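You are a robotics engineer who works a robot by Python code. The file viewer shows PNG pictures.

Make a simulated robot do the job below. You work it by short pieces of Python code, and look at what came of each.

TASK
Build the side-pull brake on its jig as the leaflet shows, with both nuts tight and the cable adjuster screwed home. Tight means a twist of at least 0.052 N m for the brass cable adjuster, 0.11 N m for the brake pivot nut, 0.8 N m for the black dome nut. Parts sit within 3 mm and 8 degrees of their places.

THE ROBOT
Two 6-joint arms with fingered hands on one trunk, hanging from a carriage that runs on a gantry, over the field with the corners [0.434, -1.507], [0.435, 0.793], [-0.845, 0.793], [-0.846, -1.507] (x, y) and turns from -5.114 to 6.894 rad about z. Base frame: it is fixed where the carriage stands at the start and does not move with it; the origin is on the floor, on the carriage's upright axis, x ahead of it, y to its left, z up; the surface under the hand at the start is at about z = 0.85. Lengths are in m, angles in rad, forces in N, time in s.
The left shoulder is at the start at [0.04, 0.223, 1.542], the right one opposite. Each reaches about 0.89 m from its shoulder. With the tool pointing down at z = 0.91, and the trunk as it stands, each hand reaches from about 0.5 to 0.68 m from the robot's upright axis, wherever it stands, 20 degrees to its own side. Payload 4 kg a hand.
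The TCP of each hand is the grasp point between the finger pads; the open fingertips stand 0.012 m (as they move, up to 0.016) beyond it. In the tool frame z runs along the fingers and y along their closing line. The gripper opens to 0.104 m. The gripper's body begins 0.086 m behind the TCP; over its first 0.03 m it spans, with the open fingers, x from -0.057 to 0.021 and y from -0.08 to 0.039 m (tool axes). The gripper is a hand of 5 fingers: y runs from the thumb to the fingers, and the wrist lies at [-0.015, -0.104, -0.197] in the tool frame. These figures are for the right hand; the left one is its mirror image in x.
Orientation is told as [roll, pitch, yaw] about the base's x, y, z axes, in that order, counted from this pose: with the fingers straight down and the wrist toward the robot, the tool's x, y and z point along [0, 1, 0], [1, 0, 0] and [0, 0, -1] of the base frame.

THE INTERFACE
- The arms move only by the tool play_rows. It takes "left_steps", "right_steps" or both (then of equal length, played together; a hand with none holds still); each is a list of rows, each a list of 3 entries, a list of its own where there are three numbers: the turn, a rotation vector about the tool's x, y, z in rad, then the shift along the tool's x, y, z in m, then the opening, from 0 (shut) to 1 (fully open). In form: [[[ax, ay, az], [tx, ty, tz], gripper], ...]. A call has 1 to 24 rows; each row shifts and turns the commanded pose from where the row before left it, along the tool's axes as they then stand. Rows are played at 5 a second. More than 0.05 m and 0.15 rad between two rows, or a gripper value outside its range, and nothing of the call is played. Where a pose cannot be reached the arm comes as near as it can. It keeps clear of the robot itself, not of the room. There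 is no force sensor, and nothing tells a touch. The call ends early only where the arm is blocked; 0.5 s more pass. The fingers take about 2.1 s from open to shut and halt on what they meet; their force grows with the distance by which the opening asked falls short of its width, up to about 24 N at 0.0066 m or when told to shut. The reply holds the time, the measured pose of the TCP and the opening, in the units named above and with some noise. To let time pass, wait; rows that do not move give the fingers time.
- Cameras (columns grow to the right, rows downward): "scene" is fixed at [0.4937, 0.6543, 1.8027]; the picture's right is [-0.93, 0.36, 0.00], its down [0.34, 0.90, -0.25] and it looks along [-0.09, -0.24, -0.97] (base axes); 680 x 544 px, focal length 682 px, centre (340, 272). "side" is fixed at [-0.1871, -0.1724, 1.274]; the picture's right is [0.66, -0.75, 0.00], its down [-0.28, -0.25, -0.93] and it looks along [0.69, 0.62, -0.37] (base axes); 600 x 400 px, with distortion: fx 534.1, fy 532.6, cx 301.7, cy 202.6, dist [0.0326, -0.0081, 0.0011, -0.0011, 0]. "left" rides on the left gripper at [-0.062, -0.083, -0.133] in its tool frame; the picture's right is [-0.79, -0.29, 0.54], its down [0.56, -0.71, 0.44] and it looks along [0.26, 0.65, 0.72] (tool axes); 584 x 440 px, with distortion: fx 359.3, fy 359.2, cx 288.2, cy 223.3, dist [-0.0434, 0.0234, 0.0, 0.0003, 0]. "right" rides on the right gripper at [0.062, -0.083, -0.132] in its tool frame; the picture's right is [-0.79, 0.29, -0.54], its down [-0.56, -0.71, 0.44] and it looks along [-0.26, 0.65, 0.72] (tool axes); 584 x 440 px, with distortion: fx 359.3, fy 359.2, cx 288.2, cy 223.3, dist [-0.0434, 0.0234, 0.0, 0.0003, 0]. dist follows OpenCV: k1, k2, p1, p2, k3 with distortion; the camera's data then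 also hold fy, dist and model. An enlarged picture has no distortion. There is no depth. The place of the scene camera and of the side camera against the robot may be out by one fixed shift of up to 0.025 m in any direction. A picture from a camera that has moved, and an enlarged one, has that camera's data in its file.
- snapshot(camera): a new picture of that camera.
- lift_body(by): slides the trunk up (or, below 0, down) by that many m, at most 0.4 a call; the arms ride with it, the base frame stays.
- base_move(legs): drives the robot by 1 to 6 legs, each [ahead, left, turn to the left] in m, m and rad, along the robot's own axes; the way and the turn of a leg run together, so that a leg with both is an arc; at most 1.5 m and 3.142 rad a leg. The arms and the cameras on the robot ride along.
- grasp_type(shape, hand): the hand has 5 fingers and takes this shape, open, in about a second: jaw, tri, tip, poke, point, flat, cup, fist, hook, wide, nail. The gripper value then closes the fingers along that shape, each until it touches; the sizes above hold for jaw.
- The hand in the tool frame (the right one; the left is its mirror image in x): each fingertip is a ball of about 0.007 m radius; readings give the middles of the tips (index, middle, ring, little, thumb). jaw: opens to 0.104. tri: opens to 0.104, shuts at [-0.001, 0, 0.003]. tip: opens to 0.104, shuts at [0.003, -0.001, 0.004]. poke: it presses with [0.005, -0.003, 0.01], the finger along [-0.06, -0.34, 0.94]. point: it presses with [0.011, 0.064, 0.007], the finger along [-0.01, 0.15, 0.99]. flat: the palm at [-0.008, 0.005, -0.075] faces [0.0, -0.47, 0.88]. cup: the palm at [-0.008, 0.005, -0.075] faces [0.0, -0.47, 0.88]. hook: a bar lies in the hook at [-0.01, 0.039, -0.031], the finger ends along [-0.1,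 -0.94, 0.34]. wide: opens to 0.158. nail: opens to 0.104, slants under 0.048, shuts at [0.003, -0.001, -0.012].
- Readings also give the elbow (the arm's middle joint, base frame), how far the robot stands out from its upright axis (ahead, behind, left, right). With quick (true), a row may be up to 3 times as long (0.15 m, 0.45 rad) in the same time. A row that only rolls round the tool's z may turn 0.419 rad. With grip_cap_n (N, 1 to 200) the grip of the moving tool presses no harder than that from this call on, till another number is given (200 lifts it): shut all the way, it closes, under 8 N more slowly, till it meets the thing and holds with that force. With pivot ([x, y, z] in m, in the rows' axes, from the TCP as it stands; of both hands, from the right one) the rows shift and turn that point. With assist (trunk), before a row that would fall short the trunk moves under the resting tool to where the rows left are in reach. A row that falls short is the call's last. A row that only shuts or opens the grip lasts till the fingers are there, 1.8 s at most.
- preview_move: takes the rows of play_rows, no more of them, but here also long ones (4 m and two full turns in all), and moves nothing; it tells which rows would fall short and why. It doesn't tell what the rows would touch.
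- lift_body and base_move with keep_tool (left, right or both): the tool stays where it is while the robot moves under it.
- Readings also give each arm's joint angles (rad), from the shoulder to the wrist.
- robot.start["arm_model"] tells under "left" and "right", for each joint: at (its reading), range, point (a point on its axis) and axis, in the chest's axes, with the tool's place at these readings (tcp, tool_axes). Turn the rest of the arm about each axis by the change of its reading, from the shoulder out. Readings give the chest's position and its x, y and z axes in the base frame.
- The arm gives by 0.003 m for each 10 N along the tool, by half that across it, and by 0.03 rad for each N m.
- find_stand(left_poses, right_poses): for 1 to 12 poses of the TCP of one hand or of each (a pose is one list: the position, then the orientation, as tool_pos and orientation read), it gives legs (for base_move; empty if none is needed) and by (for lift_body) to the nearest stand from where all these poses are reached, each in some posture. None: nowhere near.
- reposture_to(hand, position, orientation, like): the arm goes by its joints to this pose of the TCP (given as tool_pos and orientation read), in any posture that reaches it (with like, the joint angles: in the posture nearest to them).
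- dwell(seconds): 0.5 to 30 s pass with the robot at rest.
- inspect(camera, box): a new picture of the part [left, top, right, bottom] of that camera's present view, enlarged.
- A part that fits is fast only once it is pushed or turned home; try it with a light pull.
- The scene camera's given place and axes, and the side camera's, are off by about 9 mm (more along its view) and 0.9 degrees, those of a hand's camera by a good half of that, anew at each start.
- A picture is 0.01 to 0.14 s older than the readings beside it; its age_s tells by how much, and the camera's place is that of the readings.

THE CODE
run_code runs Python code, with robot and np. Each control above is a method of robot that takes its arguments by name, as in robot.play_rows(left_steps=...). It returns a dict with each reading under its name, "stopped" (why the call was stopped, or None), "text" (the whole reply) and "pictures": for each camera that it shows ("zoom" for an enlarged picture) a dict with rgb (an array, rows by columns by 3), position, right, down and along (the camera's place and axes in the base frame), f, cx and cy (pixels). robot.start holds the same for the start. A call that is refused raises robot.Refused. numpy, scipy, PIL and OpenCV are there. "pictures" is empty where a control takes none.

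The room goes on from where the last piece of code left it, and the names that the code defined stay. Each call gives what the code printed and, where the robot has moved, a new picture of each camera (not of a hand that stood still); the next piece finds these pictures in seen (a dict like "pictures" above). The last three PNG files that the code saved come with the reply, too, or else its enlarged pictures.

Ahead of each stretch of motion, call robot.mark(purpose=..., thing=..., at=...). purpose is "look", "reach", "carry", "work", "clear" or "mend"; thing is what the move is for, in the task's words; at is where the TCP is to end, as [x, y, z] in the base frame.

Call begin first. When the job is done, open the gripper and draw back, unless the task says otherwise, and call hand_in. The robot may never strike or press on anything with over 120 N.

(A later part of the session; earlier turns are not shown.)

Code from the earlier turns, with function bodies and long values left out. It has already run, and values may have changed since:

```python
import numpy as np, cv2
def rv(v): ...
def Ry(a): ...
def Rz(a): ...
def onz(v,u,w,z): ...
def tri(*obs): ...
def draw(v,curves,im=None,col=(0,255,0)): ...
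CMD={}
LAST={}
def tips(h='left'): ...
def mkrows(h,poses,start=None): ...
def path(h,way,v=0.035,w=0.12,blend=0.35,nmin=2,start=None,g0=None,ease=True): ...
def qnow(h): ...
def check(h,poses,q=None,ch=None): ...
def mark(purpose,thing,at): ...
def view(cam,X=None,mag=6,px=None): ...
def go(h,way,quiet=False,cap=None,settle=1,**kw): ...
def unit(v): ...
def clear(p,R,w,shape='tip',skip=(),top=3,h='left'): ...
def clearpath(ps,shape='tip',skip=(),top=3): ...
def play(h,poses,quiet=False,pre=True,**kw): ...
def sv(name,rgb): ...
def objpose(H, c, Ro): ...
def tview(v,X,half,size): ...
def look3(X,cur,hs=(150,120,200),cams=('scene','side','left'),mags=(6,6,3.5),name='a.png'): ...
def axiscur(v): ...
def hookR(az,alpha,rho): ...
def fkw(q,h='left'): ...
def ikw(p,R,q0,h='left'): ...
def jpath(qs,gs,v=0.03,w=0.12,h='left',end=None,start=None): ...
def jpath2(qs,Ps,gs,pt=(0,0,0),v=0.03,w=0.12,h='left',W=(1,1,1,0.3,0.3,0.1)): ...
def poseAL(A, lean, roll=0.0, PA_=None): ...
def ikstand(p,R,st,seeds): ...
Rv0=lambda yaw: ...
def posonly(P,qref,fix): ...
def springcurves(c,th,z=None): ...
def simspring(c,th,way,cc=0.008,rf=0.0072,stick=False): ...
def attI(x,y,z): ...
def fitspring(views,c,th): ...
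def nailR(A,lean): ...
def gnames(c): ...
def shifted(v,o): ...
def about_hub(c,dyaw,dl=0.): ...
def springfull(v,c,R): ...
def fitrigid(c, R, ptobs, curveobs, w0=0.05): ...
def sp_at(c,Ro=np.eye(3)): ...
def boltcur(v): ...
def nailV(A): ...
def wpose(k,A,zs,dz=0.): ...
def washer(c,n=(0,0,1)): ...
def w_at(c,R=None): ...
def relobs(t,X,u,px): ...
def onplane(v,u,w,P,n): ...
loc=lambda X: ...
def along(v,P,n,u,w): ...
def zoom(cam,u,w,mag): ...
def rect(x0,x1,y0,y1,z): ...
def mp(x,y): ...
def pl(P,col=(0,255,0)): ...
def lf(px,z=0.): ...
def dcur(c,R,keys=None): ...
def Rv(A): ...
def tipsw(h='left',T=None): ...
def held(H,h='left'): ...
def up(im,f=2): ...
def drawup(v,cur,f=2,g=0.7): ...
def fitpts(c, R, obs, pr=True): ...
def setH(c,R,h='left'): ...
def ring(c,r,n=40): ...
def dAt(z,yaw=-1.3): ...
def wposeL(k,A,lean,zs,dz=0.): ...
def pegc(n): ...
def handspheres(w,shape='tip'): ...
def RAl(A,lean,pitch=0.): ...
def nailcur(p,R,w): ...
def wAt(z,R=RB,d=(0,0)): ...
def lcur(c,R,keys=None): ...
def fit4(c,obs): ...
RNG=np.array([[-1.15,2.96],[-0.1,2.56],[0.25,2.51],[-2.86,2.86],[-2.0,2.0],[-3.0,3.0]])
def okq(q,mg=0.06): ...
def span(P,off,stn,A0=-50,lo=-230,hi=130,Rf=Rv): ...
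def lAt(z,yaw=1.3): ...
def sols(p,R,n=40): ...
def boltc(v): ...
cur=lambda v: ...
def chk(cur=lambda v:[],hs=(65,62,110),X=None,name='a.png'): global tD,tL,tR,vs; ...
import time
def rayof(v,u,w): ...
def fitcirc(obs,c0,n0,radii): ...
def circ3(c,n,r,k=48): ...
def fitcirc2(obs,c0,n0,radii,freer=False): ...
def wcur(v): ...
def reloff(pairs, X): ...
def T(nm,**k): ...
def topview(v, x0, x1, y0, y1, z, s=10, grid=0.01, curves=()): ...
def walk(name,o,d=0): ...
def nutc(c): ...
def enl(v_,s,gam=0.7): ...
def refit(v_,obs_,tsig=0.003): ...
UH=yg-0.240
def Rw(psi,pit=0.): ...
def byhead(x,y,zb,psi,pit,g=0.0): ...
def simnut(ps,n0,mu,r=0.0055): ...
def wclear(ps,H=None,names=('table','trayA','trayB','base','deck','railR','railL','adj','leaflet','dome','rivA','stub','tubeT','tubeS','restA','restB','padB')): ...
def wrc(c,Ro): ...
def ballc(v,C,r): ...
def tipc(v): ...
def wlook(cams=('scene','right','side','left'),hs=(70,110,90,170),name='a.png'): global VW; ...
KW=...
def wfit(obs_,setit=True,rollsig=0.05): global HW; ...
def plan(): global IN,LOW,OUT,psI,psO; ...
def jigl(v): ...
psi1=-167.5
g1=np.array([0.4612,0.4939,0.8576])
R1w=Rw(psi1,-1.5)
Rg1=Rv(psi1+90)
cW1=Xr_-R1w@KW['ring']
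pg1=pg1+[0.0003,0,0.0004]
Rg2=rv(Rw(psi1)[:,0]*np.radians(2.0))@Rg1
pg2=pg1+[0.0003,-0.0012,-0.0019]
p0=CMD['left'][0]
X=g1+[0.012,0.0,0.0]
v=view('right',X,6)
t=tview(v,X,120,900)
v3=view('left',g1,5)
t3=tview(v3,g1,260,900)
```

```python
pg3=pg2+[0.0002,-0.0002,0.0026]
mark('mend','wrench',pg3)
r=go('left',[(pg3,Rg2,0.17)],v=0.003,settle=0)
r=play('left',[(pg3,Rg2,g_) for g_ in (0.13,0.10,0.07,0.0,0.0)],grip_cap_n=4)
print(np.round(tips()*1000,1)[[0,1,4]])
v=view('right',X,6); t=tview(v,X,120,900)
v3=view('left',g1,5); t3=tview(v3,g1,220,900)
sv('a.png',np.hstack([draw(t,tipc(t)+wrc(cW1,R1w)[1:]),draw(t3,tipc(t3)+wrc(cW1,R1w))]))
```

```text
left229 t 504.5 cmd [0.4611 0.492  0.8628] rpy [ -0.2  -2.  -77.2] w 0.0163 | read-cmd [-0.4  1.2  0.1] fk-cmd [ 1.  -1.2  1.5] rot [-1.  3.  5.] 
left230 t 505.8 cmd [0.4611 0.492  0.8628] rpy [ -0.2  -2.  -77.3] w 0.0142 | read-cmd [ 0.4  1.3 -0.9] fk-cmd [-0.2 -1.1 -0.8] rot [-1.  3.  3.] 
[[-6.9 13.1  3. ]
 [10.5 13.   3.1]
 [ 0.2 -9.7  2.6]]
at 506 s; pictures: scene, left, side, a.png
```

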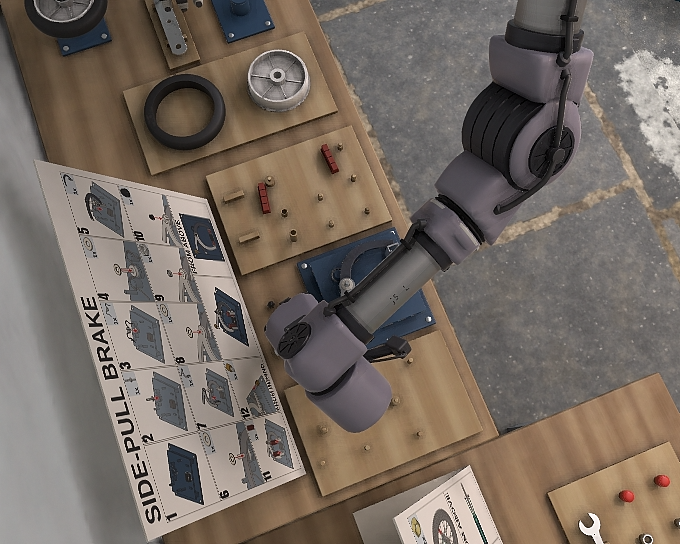

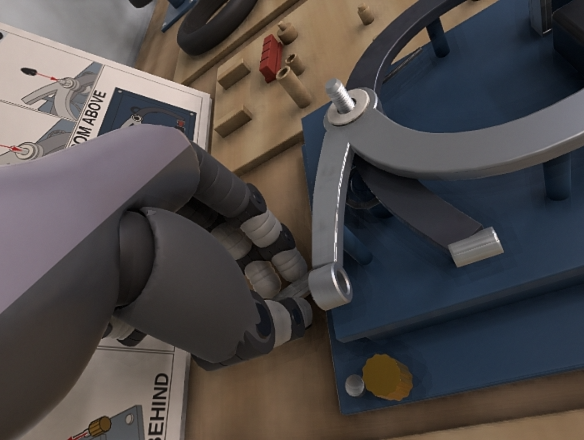

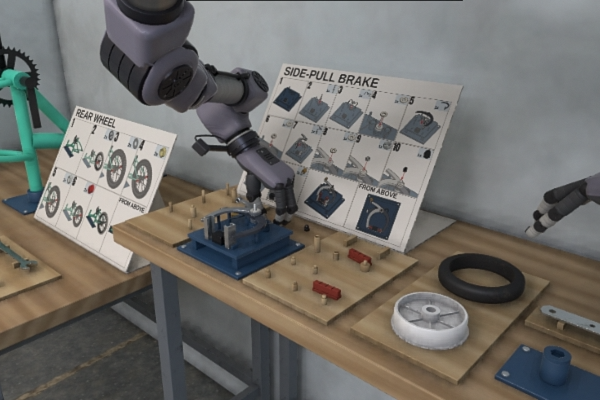

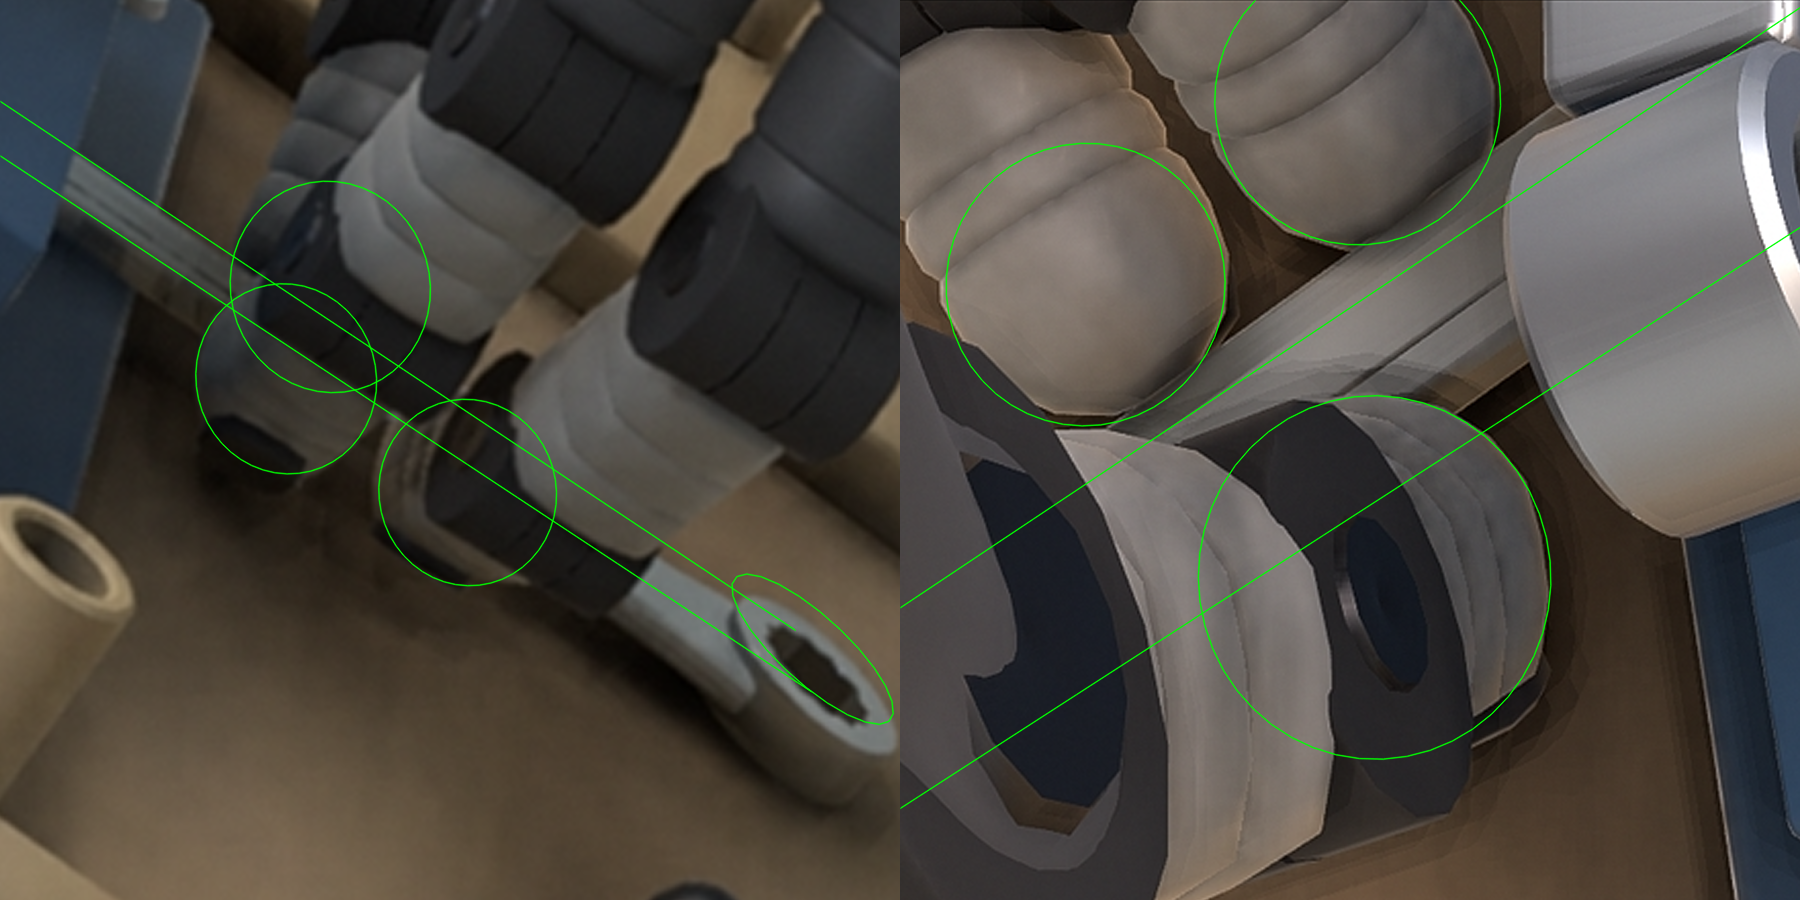

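```python
print(onz(t,815,672,0.8585),onz(t,815,672,0.8575))
p,R=CMD['left']; cS_=p+R@np.array([0.001,0.0021,0.0045]); 
Xr2=onz(t,815,672,0.858); u_=unit((cS_-Xr2)*[1,1,0]); psi2=np.degrees(np.arctan2(u_[1],u_[0])); print(cS_,psi2)
Ro=Rw(-167.3,-2.0); c=np.array([Xr2[0],Xr2[1],0.858])-Ro@KW['ring']; 
c=c+Ro[:,1]*((cS_-c)@Ro[:,1])*0.7
HW=setH(c,Ro); print(HW[0],'head',c+Ro@[UH,0,0])
hd=c+Ro@[UH,0,0]; zg=c[2]+0.001
def bygrip(x,y,psi,pit,zg):
    Ro=Rw(psi,pit); c=np.array([x,y,0])-Ro@np.array([UH,0,0]); c[2]=zg; p_,R_=objpose(HW,c,Ro); return (p_,R_,0.0)
way=[bygrip(hd[0]+0.001,hd[1]-0.001,-166.5,-0.5,zg),bygrip(0.402,0.463,-157,-0.5,zg),bygrip(0.413,0.4565,-147,-0.5,zg),bygrip(0.419,0.454,-142,-0.5,zg)]
ps=path('left',way,v=0.005,w=0.045); print(len(ps),clearpath([(p,R,0.08) for p,R,g in ps],'tri',skip=('wrench','ring'),top=4),wclear(ps))
mark('work','pivot nut',way[-1][0])
r=go('left',way,v=0.005,w=0.045,cap=4,settle=1)
print(np.round(tips()*1000,1)[[0,1,4]])
c,Ro=held(HW)
X=np.array([0.44,0.46,0.86])
vs=look3(X,lambda v:wrc(c,Ro)+jigl(v),hs=(130,110,220),cams=('right','scene','left'),mags=(6,6,3))
```

```text
[0.5088 0.5005 0.8585] [0.5094 0.5033 0.8575]
[0.4626 0.49   0.8584] -165.6552638648661
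[0.0016 0.0017 0.006 ] head [0.3904 0.4741 0.8595]
13 [(0.8, 'thumb', 'table', 0), (1.6, 'index', 'table', 0), (1.8, 'middle', 'table', 0), (5.5, 'index', 'base', 0)] [(-0.1, 'base', 0), (2.9, 'table', 0), (9.4, 'leaflet', 8), (10.1, 'stub', 0), (16.8, 'deck', 0), (20.9, 'railR', 12)]
left231 t 508.9 cmd [0.4752 0.5003 0.8638] rpy [  1.4  -2.1 -52.3] w 0.0094 | read-cmd [-2.6  0.7 -1.4] fk-cmd [-1.5 -0.3 -0.4] rot [-2. -0. -0.] 
[[-6.1 10.3  3.5]
 [10.3 11.9  3.4]
 [ 0.2 -8.3  2.3]]
at 509 s; pictures: scene, left, side, a.png
```

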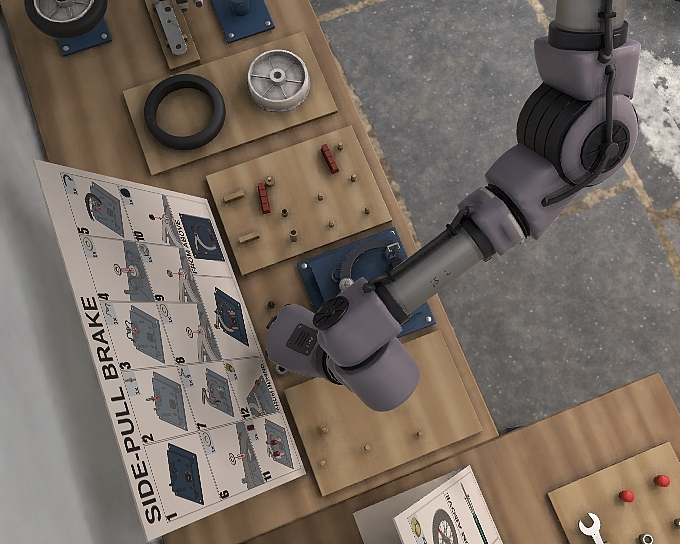

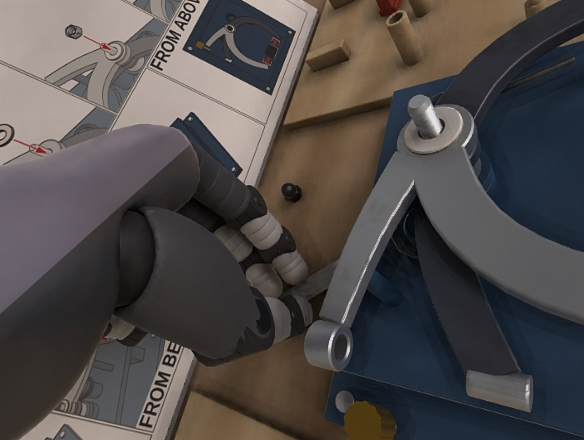

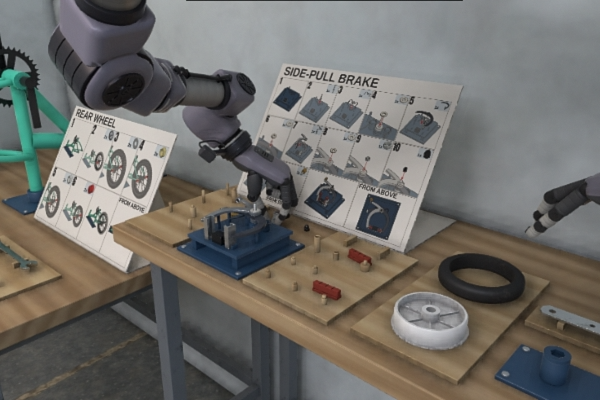

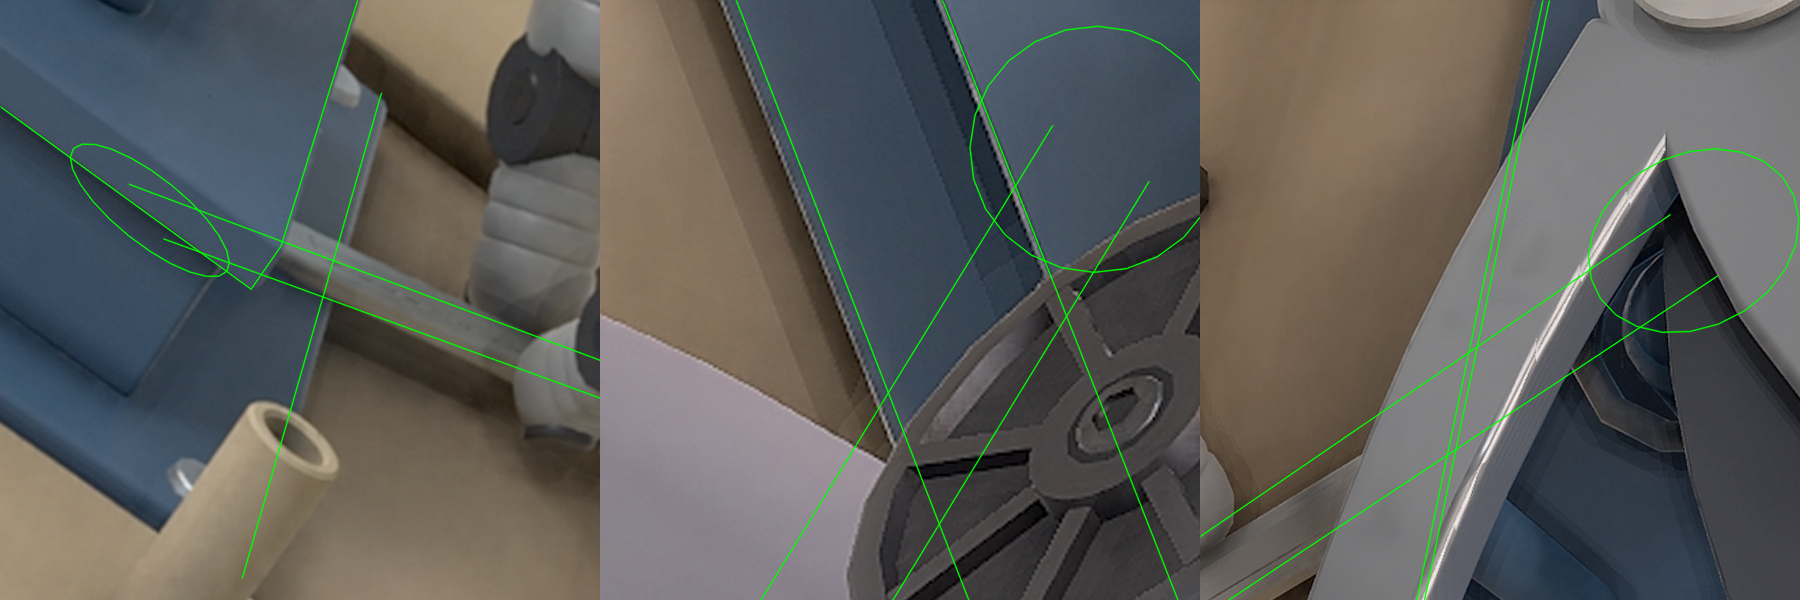

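```python
X=np.array([0.475,0.50,0.86])
v=view('right',X,5); t=tview(v,X,200,900)
v2=view('side',X,6); t2=tview(v2,X,150,900)
sv('a.png',np.hstack([draw(t,wrc(c,Ro)),draw(t2,wrc(c,Ro))]))
v3=view('left',X,4); t3=tview(v3,X,220,900)
X4=np.array([0.495,0.52,0.86]); v4=view('scene',X4,6); t4=tview(v4,X4,200,900)
sv('b.png',np.hstack([draw(t3,wrc(c,Ro)),draw(t4,wrc(c,Ro))]))
```

```text
at 509 s; pictures: a.png, b.png
```

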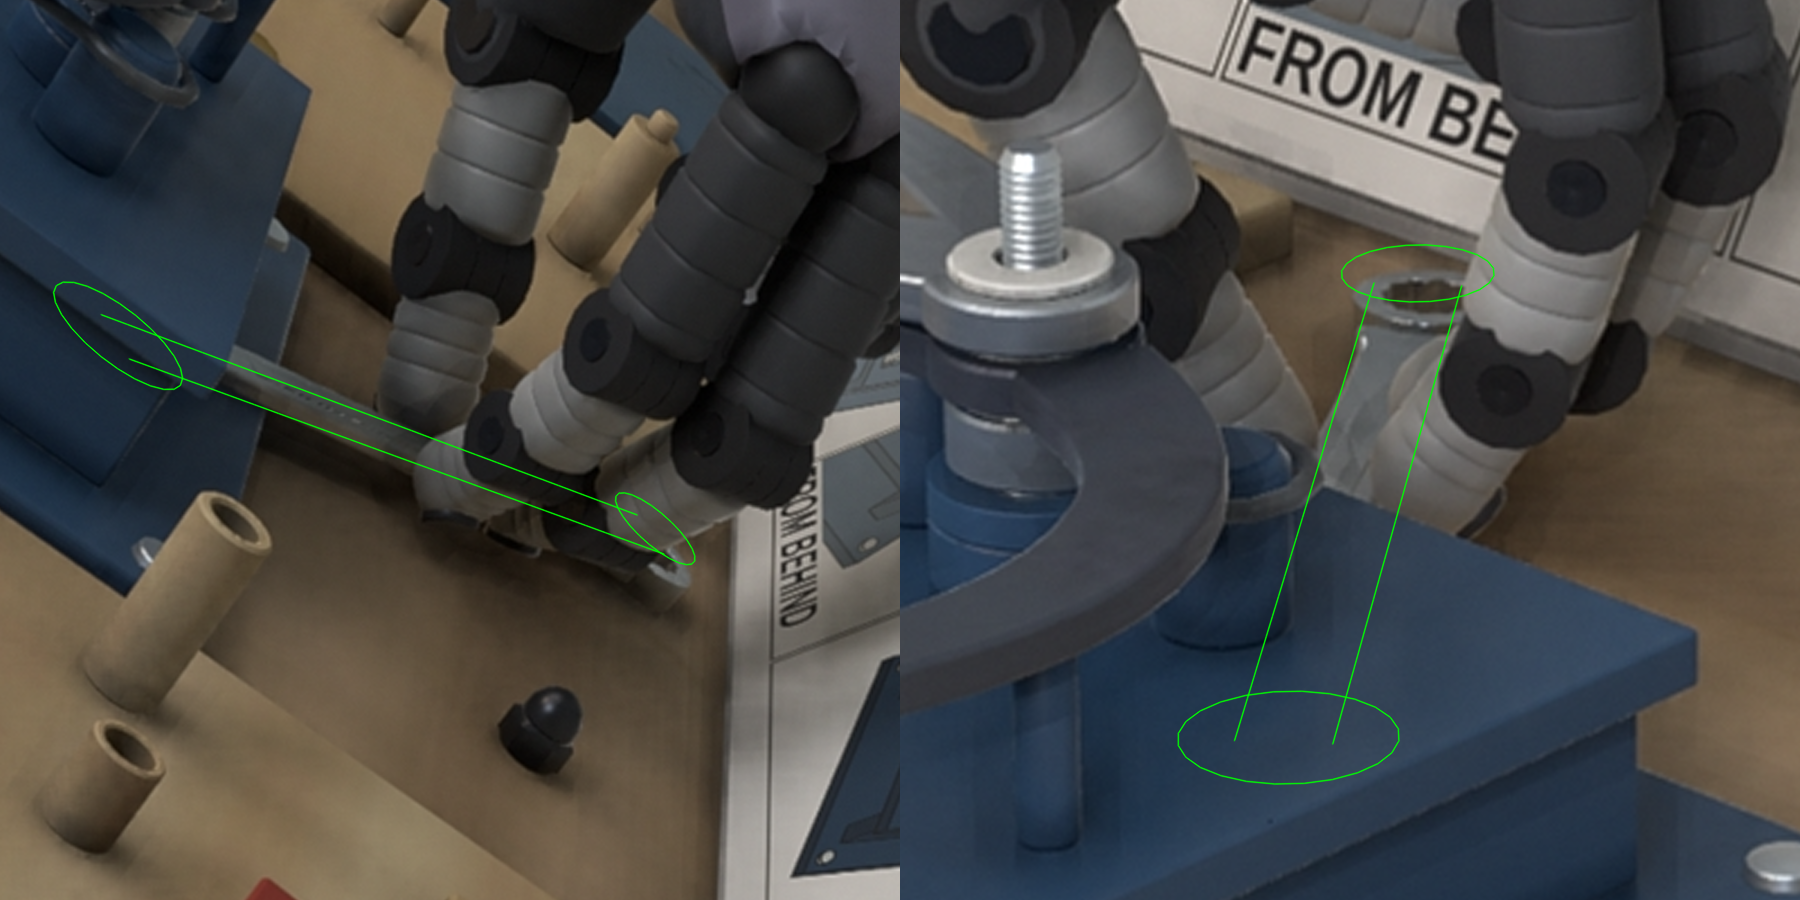

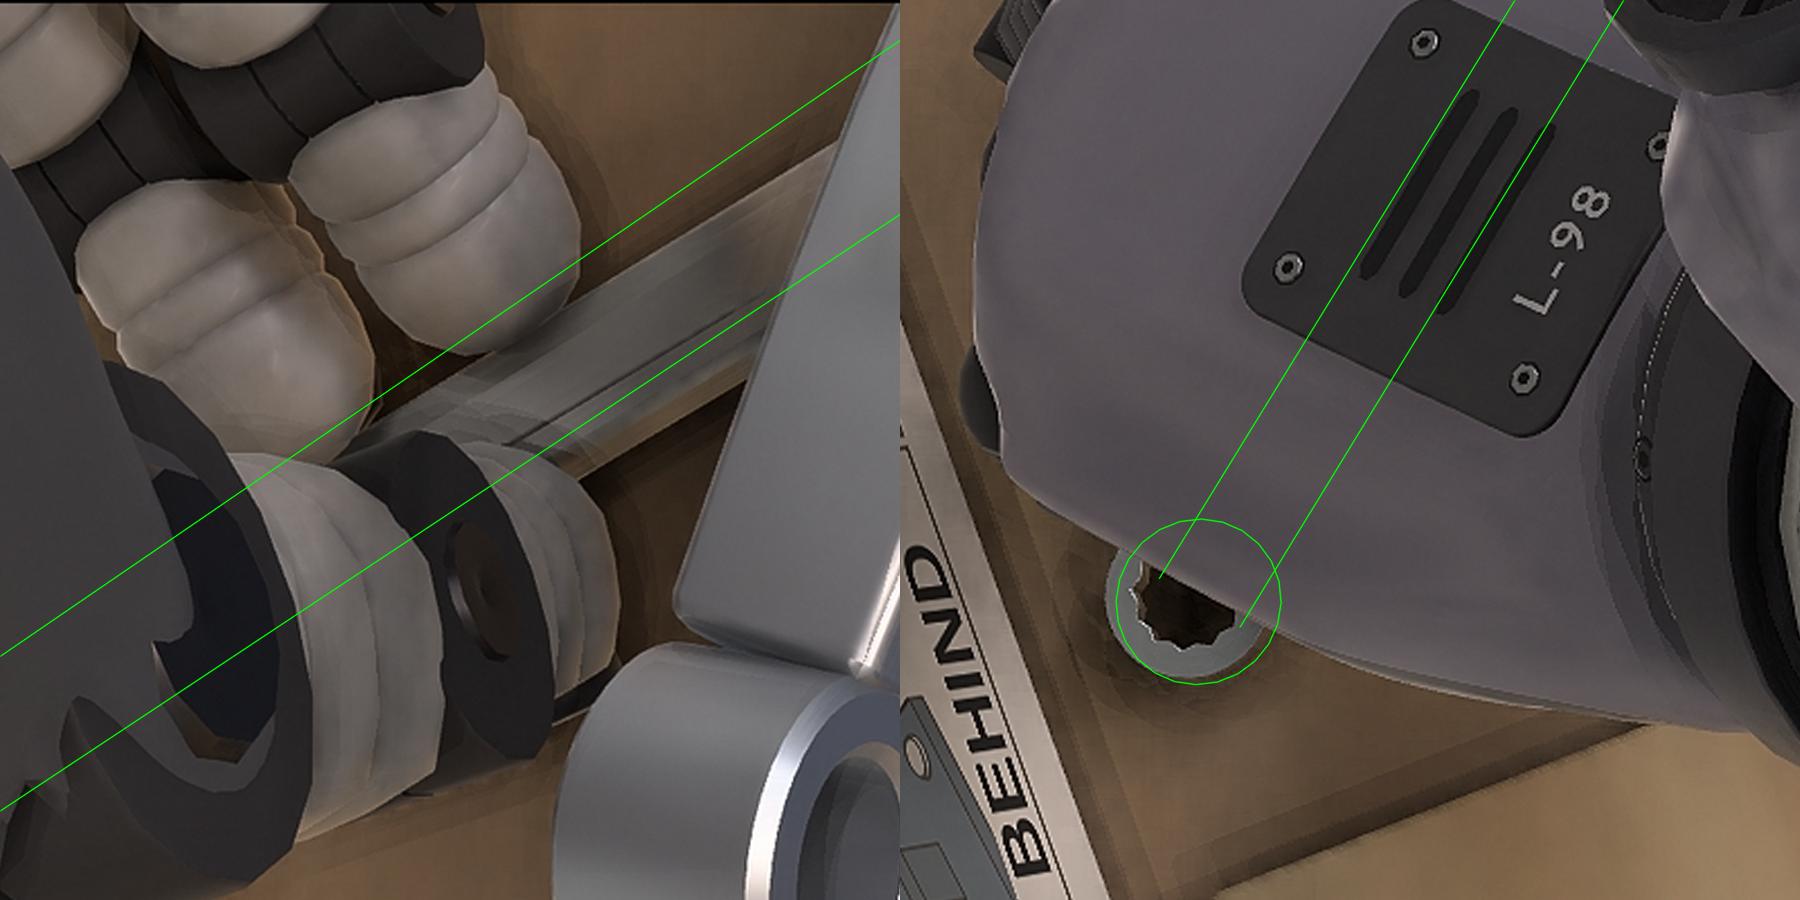

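```python
Xr3,res=tri((t2,532,300),(t4,288,595)); print(Xr3,res)
a_=onz(t3,520,418,0.858); b_=onz(t3,770,268,0.8585); print(a_,b_,np.degrees(np.arctan2(*(b_-Xr3)[[1,0]])),np.degrees(np.arctan2(*(b_-a_)[[1,0]])))
p,R=CMD['left']
Ro=Rw(-144.5,-3.0); c=Xr3-Ro@KW['ring']; print('head',c+Ro@[UH,0,0],c)
def drag(p,R,c,psi,hx,hy,psi_n,dz=0.0):
    Rn=Rz(np.radians(psi_n-psi)); hd=c+Rw(psi,0)@[UH,0,0]; pn=np.array([hx,hy,hd[2]])+Rn@(p-hd)+[0,0,dz]; return (pn,Rn@R,0.0)
way=[drag(p,R,c,-144.5,0.4225,0.4535,-139,-0.0007),drag(p,R,c,-144.5,0.4285,0.451,-134.5,-0.0007)]
mark('work','pivot nut',way[-1][0])
r=go('left',way,v=0.004,w=0.035,cap=4,settle=1)
print(np.round(tips()*1000,1)[[0,1,4]])
X=np.array([0.44,0.455,0.86])
vs=look3(X,lambda v:jigl(v),hs=(130,110,220),cams=('right','scene','left'),mags=(6,6,3))
```

```text
[0.5158 0.5276 0.857 ] [0.01 0.01]
[0.4721 0.4971 0.858 ] [0.4569 0.4868 0.8585] -145.27898607759246 -145.7802459262546
head [0.4168 0.4567 0.8606] [0.4774 0.4999 0.8567]
left232 t 510.7 cmd [0.4785 0.5042 0.8631] rpy [  1.4  -2.2 -42.3] w 0.0093 | read-cmd [-1.3  0.9 -0.2] fk-cmd [-0.7 -1.5  0.1] rot [-4. -2. -2.] 
[[-6.1 10.3  3.5]
 [10.3 11.9  3.4]
 [ 0.2 -8.3  2.3]]
at 511 s; pictures: scene, left, side, a.png
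```

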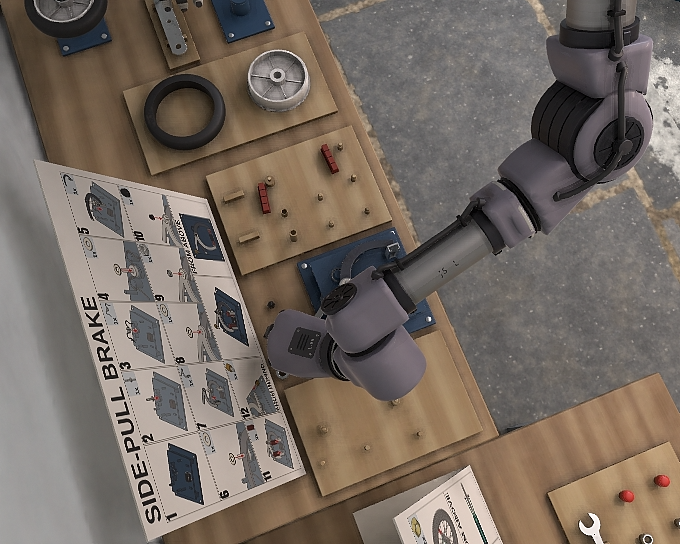

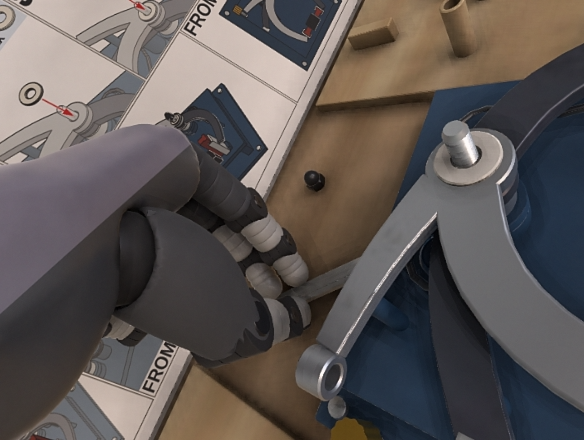

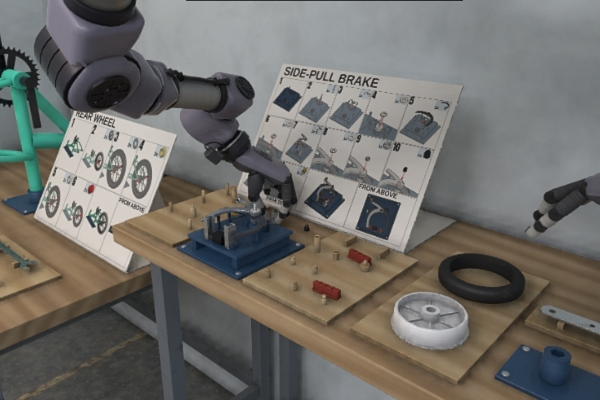

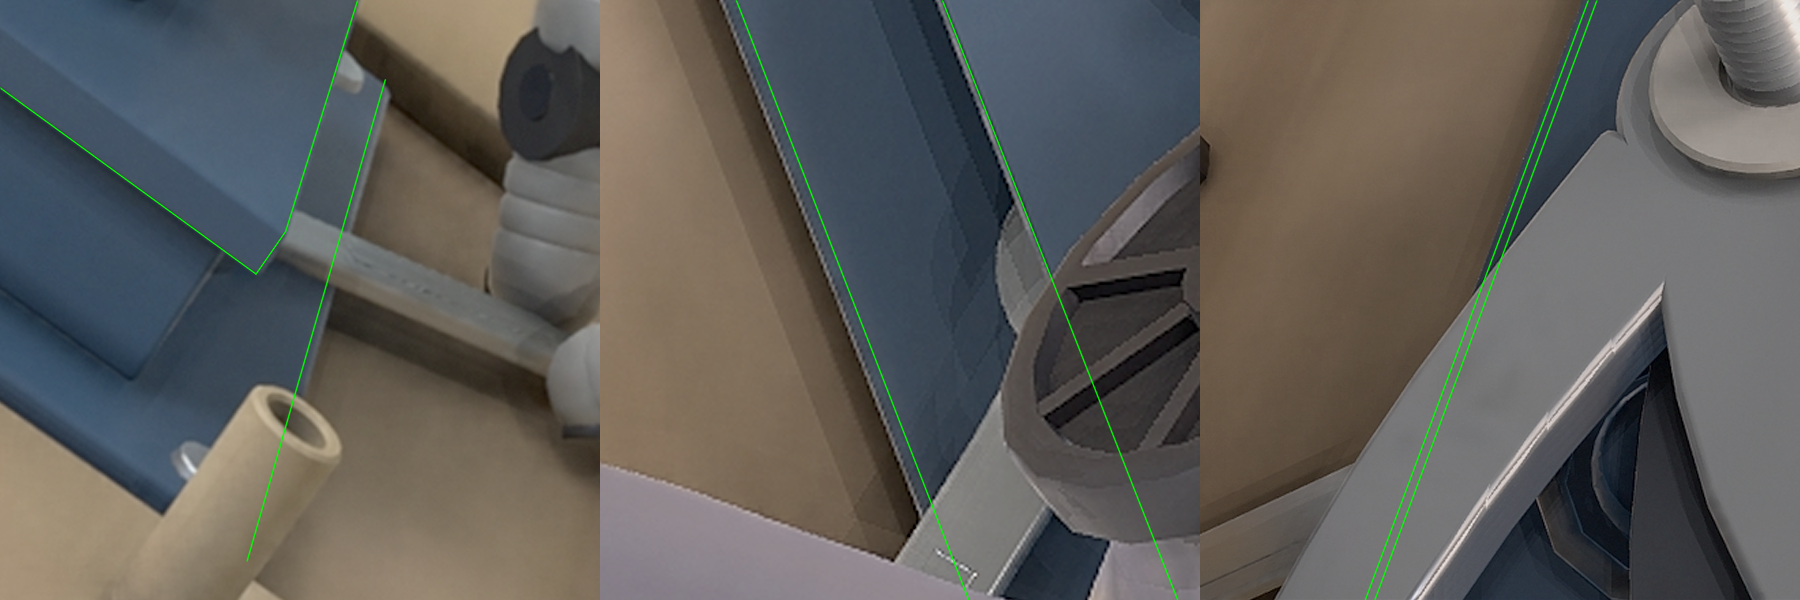

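```python
cp=np.array([-0.062,-0.083,-0.133]); cr=unit(np.array([-0.79,-0.29,0.54])); cd=unit(np.array([0.56,-0.71,0.44])); ca=unit(np.array([0.26,0.65,0.72]))
print(LAST['chest position'],qnow('left'),LAST.get('left_elbow'))
rg=np.random.default_rng(0); q0=qnow('left'); cand=[]
TG=[np.array([x,y,0.859]) for x,y in((0.38,0.49),(0.42,0.45),(0.42,0.49),(0.38,0.44))]
def evalq(q):
    p,R=fkw(q); C=p+R@cp; pen=0; uv=[]
    for X in TG:
        d=R.T@(X-C); zc=d@ca; u=288+359*(d@cr)/max(zc,1e-3); w=223+359*(d@cd)/max(zc,1e-3); uv.append((u,w))
        pen+=max(0,u-560)+max(0,20-w)+max(0,w-420)+(max(0,335-u) if w>110 else max(0,20-u))
        Q=X+(C-X)*(X[0]-0.3007)/(X[0]-C[0]); pen+=max(0,Q[2]-0.8765)*1e4+max(0,0.425-Q[1])*1e4+max(0,Q[1]-0.512)*1e4
    pen+=max(0,0.878-C[2])*1e4+max(0,C[0]-0.25)*1e4
    return pen,p,R,C,uv
from scipy.optimize import minimize
def cost(q):
    pen,p,R,C,uv=evalq(q); cl=clear(p,R,0.03,'nail',top=1)[0][0]
    lim=np.sum(np.maximum(0,RNG[:,0]+0.12-q)+np.maximum(0,q-RNG[:,1]+0.12))
    return pen*0.1+max(0,20-cl)*0.5+lim*100+np.linalg.norm(q-q0)+max(0,0.5-abs(q[4]))*5
t0=time.time()
for i in range(10):
    C=np.array([rg.uniform(0.08,0.2),0.46,0.89]); 
    R=RAl(rg.uniform(-60,60),0,0); R=Ry(-np.radians(rg.uniform(20,60)))@R
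    q=ikw(C-R@cp,R,q0)
    s=minimize(cost,q,method='Powell',options=dict(maxfev=500,xtol=1e-2,ftol=1e-2))
    pen,p,R,C,uv=evalq(s.x); cand.append((s.fun,s.x)); print(round(s.fun,2),round(pen,1),s.x.round(2),'tcp',p.round(3),'cam',C.round(3),'z',R[:,2].round(2),np.round(uv[0]),round(time.time()-t0))
    if time.time()-t0>60: break
```

```text
[0.0738, 0.0101, 1.4419] [-0.002  0.71   1.283  1.374 -0.998 -1.216] [0.1321, 0.4594, 1.1805]
3.76 17.9 [-1.02  0.75  1.18  2.74 -0.77 -2.17] tcp [-0.013  0.438  0.793] cam [-0.103  0.444  0.936] z [-0.06 -0.28 -0.96] [12. 46.] 4
26.79 0.0 [ 0.03  0.71  0.12  1.97 -1.5  -1.99] tcp [0.152 0.488 0.776] cam [0.069 0.547 0.91 ] z [-0.13 -0.5  -0.85] [43. 40.] 8
1.31 0.0 [-0.48  0.71  0.96  2.35 -1.   -1.89] tcp [0.2   0.447 0.762] cam [0.088 0.482 0.884] z [ 0.08 -0.39 -0.92] [ 23. 110.] 10
19.47 0.0 [-0.62  0.57  1.44  1.07  0.35 -0.51] tcp [0.332 0.557 0.824] cam [0.213 0.457 0.889] z [ 0.46  0.23 -0.86] [346. 112.] 14
1.38 0.0 [-0.48  0.71  0.87  2.51 -1.   -1.69] tcp [0.197 0.457 0.77 ] cam [0.091 0.481 0.898] z [ 0.11 -0.52 -0.85] [126.  38.] 18
2.44 0.0 [-0.64  0.35  1.19  0.85  0.56  0.43] tcp [0.23  0.503 0.767] cam [0.14  0.414 0.878] z [ 0.61 -0.1  -0.78] [451.  38.] 20
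1.88 0.0 [-0.95  0.77  1.27  2.7  -0.72 -2.1 ] tcp [0.059 0.428 0.791] cam [-0.041  0.438  0.926] z [ 0.01 -0.29 -0.96] [22. 91.] 25
1.62 0.0 [-0.49  0.71  0.64  2.41 -1.16 -2.15] tcp [0.09  0.493 0.749] cam [-0.015  0.516  0.878] z [ 0.02 -0.3  -0.95] [30. 50.] 28
18.23 8.0 [-0.32  0.81  0.98  2.74 -1.35 -2.88] tcp [0.369 0.457 0.902] cam [0.217 0.527 0.888] z [ 0.79 -0.29 -0.54] [352. 414.] 33
1.28 0.0 [-0.44  0.71  0.91  2.3  -1.   -1.89] tcp [0.201 0.464 0.754] cam [0.092 0.494 0.879] z [ 0.05 -0.35 -0.94] [25. 89.] 36
at 511 s; pictures: none, as the robot has not moved
```

```python
def cost(q):
    pen,p,R,C,uv=evalq(q); cl=clear(p,R,0.02,'tri',top=1)[0][0]
    lim=np.sum(np.maximum(0,RNG[:,0]+0.12-q)+np.maximum(0,q-RNG[:,1]+0.12))
    u,w=np.mean(uv,0)
    return pen*0.1+max(0,25-cl)*0.5+lim*100+np.linalg.norm(q-q0)*0.5+max(0,0.6-abs(q[4]))*5+np.linalg.norm(p-[0.3,0.46,0.95])*4+abs(C[1]-0.465)*10+max(0,50-w)*0.01+max(0,0.893-C[2])*50
best=None
for qi in (np.array([-0.48,0.71,0.87,2.51,-1.,-1.69]),np.array([-0.5,0.7,1.0,2.7,-1.2,-2.3]),np.array([-0.32,0.81,0.98,2.74,-1.35,-2.8])):
    s=minimize(cost,qi,method='Nelder-Mead',options=dict(maxfev=900,xatol=1e-3,fatol=1e-3,initial_simplex=qi+np.vstack([np.zeros(6),np.eye(6)*0.12])))
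    pen,p,R,C,uv=evalq(s.x); print(round(s.fun,2),round(pen,1),s.x.round(2),'tcp',p.round(3),'cam',C.round(3),'z',R[:,2].round(2),np.round(uv).tolist(),clear(p,R,0.02,'tri',top=2))
    if best is None or s.fun<best[0]: best=(s.fun,s.x)
qLk=best[1]
```

```text
1.48 0.0 [-0.51  0.7   0.93  2.58 -1.03 -1.64] tcp [0.205 0.431 0.785] cam [0.094 0.465 0.907] z [ 0.15 -0.6  -0.78] [[115.0, 65.0], [171.0, 51.0], [117.0, 55.0], [190.0, 58.0]] [(25.0, 'middle', 'table'), (27.5, 'index', 'table')]
23.46 21.5 [-0.13  0.74  0.72  2.74 -1.19 -2.48] tcp [0.417 0.51  0.861] cam [0.25  0.521 0.884] z [ 0.69 -0.19 -0.7 ] [[338.0, 262.0], [363.0, 207.0], [314.0, 267.0], [413.0, 169.0]] [(-12.4, 'thumb', 'table'), (-11.9, 'thumb', 'base')]
22.57 9.7 [-0.3   0.8   0.97  2.74 -1.25 -2.82] tcp [0.389 0.47  0.892] cam [0.23  0.525 0.886] z [ 0.78 -0.21 -0.59] [[344.0, 366.0], [348.0, 306.0], [325.0, 379.0], [375.0, 261.0]] [(-13.3, 'thumb', 'lt6'), (-13.3, 'thumb', 'post2')]
at 511 s; pictures: none, as the robot has not moved
```

```python
p,R=CMD['left']
pL_,RL_=fkw(qLk)
way1=[(p+[0,0,0.001],R,0.15),(p+[0.004,-0.002,0.03],R,0.16),(p+[-0.005,-0.008,0.085],R,0.16)]
ps1=path('left',way1,v=0.02)[:-1]
Q1=check('left',ps1)[0]; qa_=Q1[-1]
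qb_=posonly(np.array([0.35,0.47,0.975]),0.65*qa_+0.35*qLk,(3,4,5)); qc_=posonly(np.array([0.215,0.44,0.925]),0.2*qa_+0.8*qLk,(3,4,5))
ps2,Q2=jpath([qa_,qb_,qc_,qLk],[0.16]*4,v=0.04,w=0.13)
ps=ps1+ps2
print(len(ps),clearpath(ps[3:],'tri',skip=('wrench','ring'),top=4)); print(Q2[::3].round(2))
pv=robot.preview_move(left_steps=mkrows('left',ps[:24])); print(pv['text'][:600])
```

```text
24 [(19.0, 'middle', 'hD', 10), (24.1, 'thumb', 'eye', 0), (25.5, 'middle', 'table', 20), (25.9, 'ring', 'table', 18)]
[[-0.2   0.96  1.65  1.46 -0.95 -0.96]
 [-0.44  1.27  1.83  1.73 -0.97 -1.12]
 [-0.64  1.29  1.8   2.04 -0.99 -1.31]
 [-0.77  1.21  1.56  2.38 -1.01 -1.52]
 [-0.7   1.    1.28  2.52 -1.02 -1.61]
 [-0.55  0.75  0.98  2.57 -1.03 -1.64]]
every row is in reach
left fingertips at the last pose, as now bent (base frame): [[0.214, 0.424, 0.786], [0.218, 0.438, 0.778], [0.194, 0.492, 0.816], [0.193, 0.507, 0.81], [0.196, 0.431, 0.78]]
at 511 s; pictures: scene, side
```

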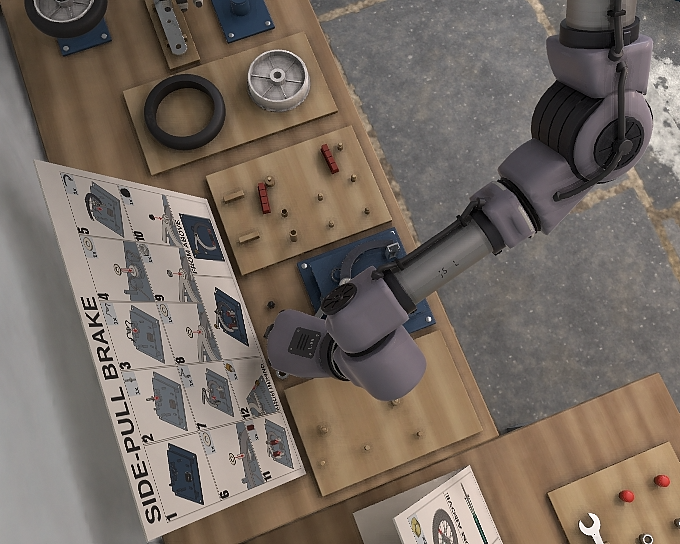

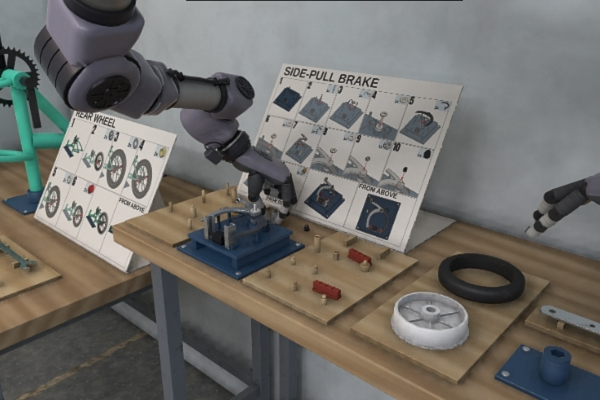

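```python
mark('clear','wrench',ps1[-1][0])
r=play('left',ps1[:1],grip_cap_n=200,quiet=True)
mark('look','pivot nut',ps[-1][0])
r=play('left',ps[1:]+[ps[-1]])
X=np.array([0.39,0.468,0.862])
vT=view('left',X,5); vT2=view('left',X,3)
sv('a.png',enl(vT,3)); sv('b.png',enl(vT2,3))
```

```text
left234 t 516.6 cmd [0.2051 0.4305 0.7846] rpy [-36.7 -12.7  -2.5] w 0.0175 | read-cmd [-2.3  1.1 -0.3] fk-cmd [-1.7 -1.1 -0.1] rot [-1. -2.  0.]
at 517 s; pictures: scene, left, side, a.png, b.png
```

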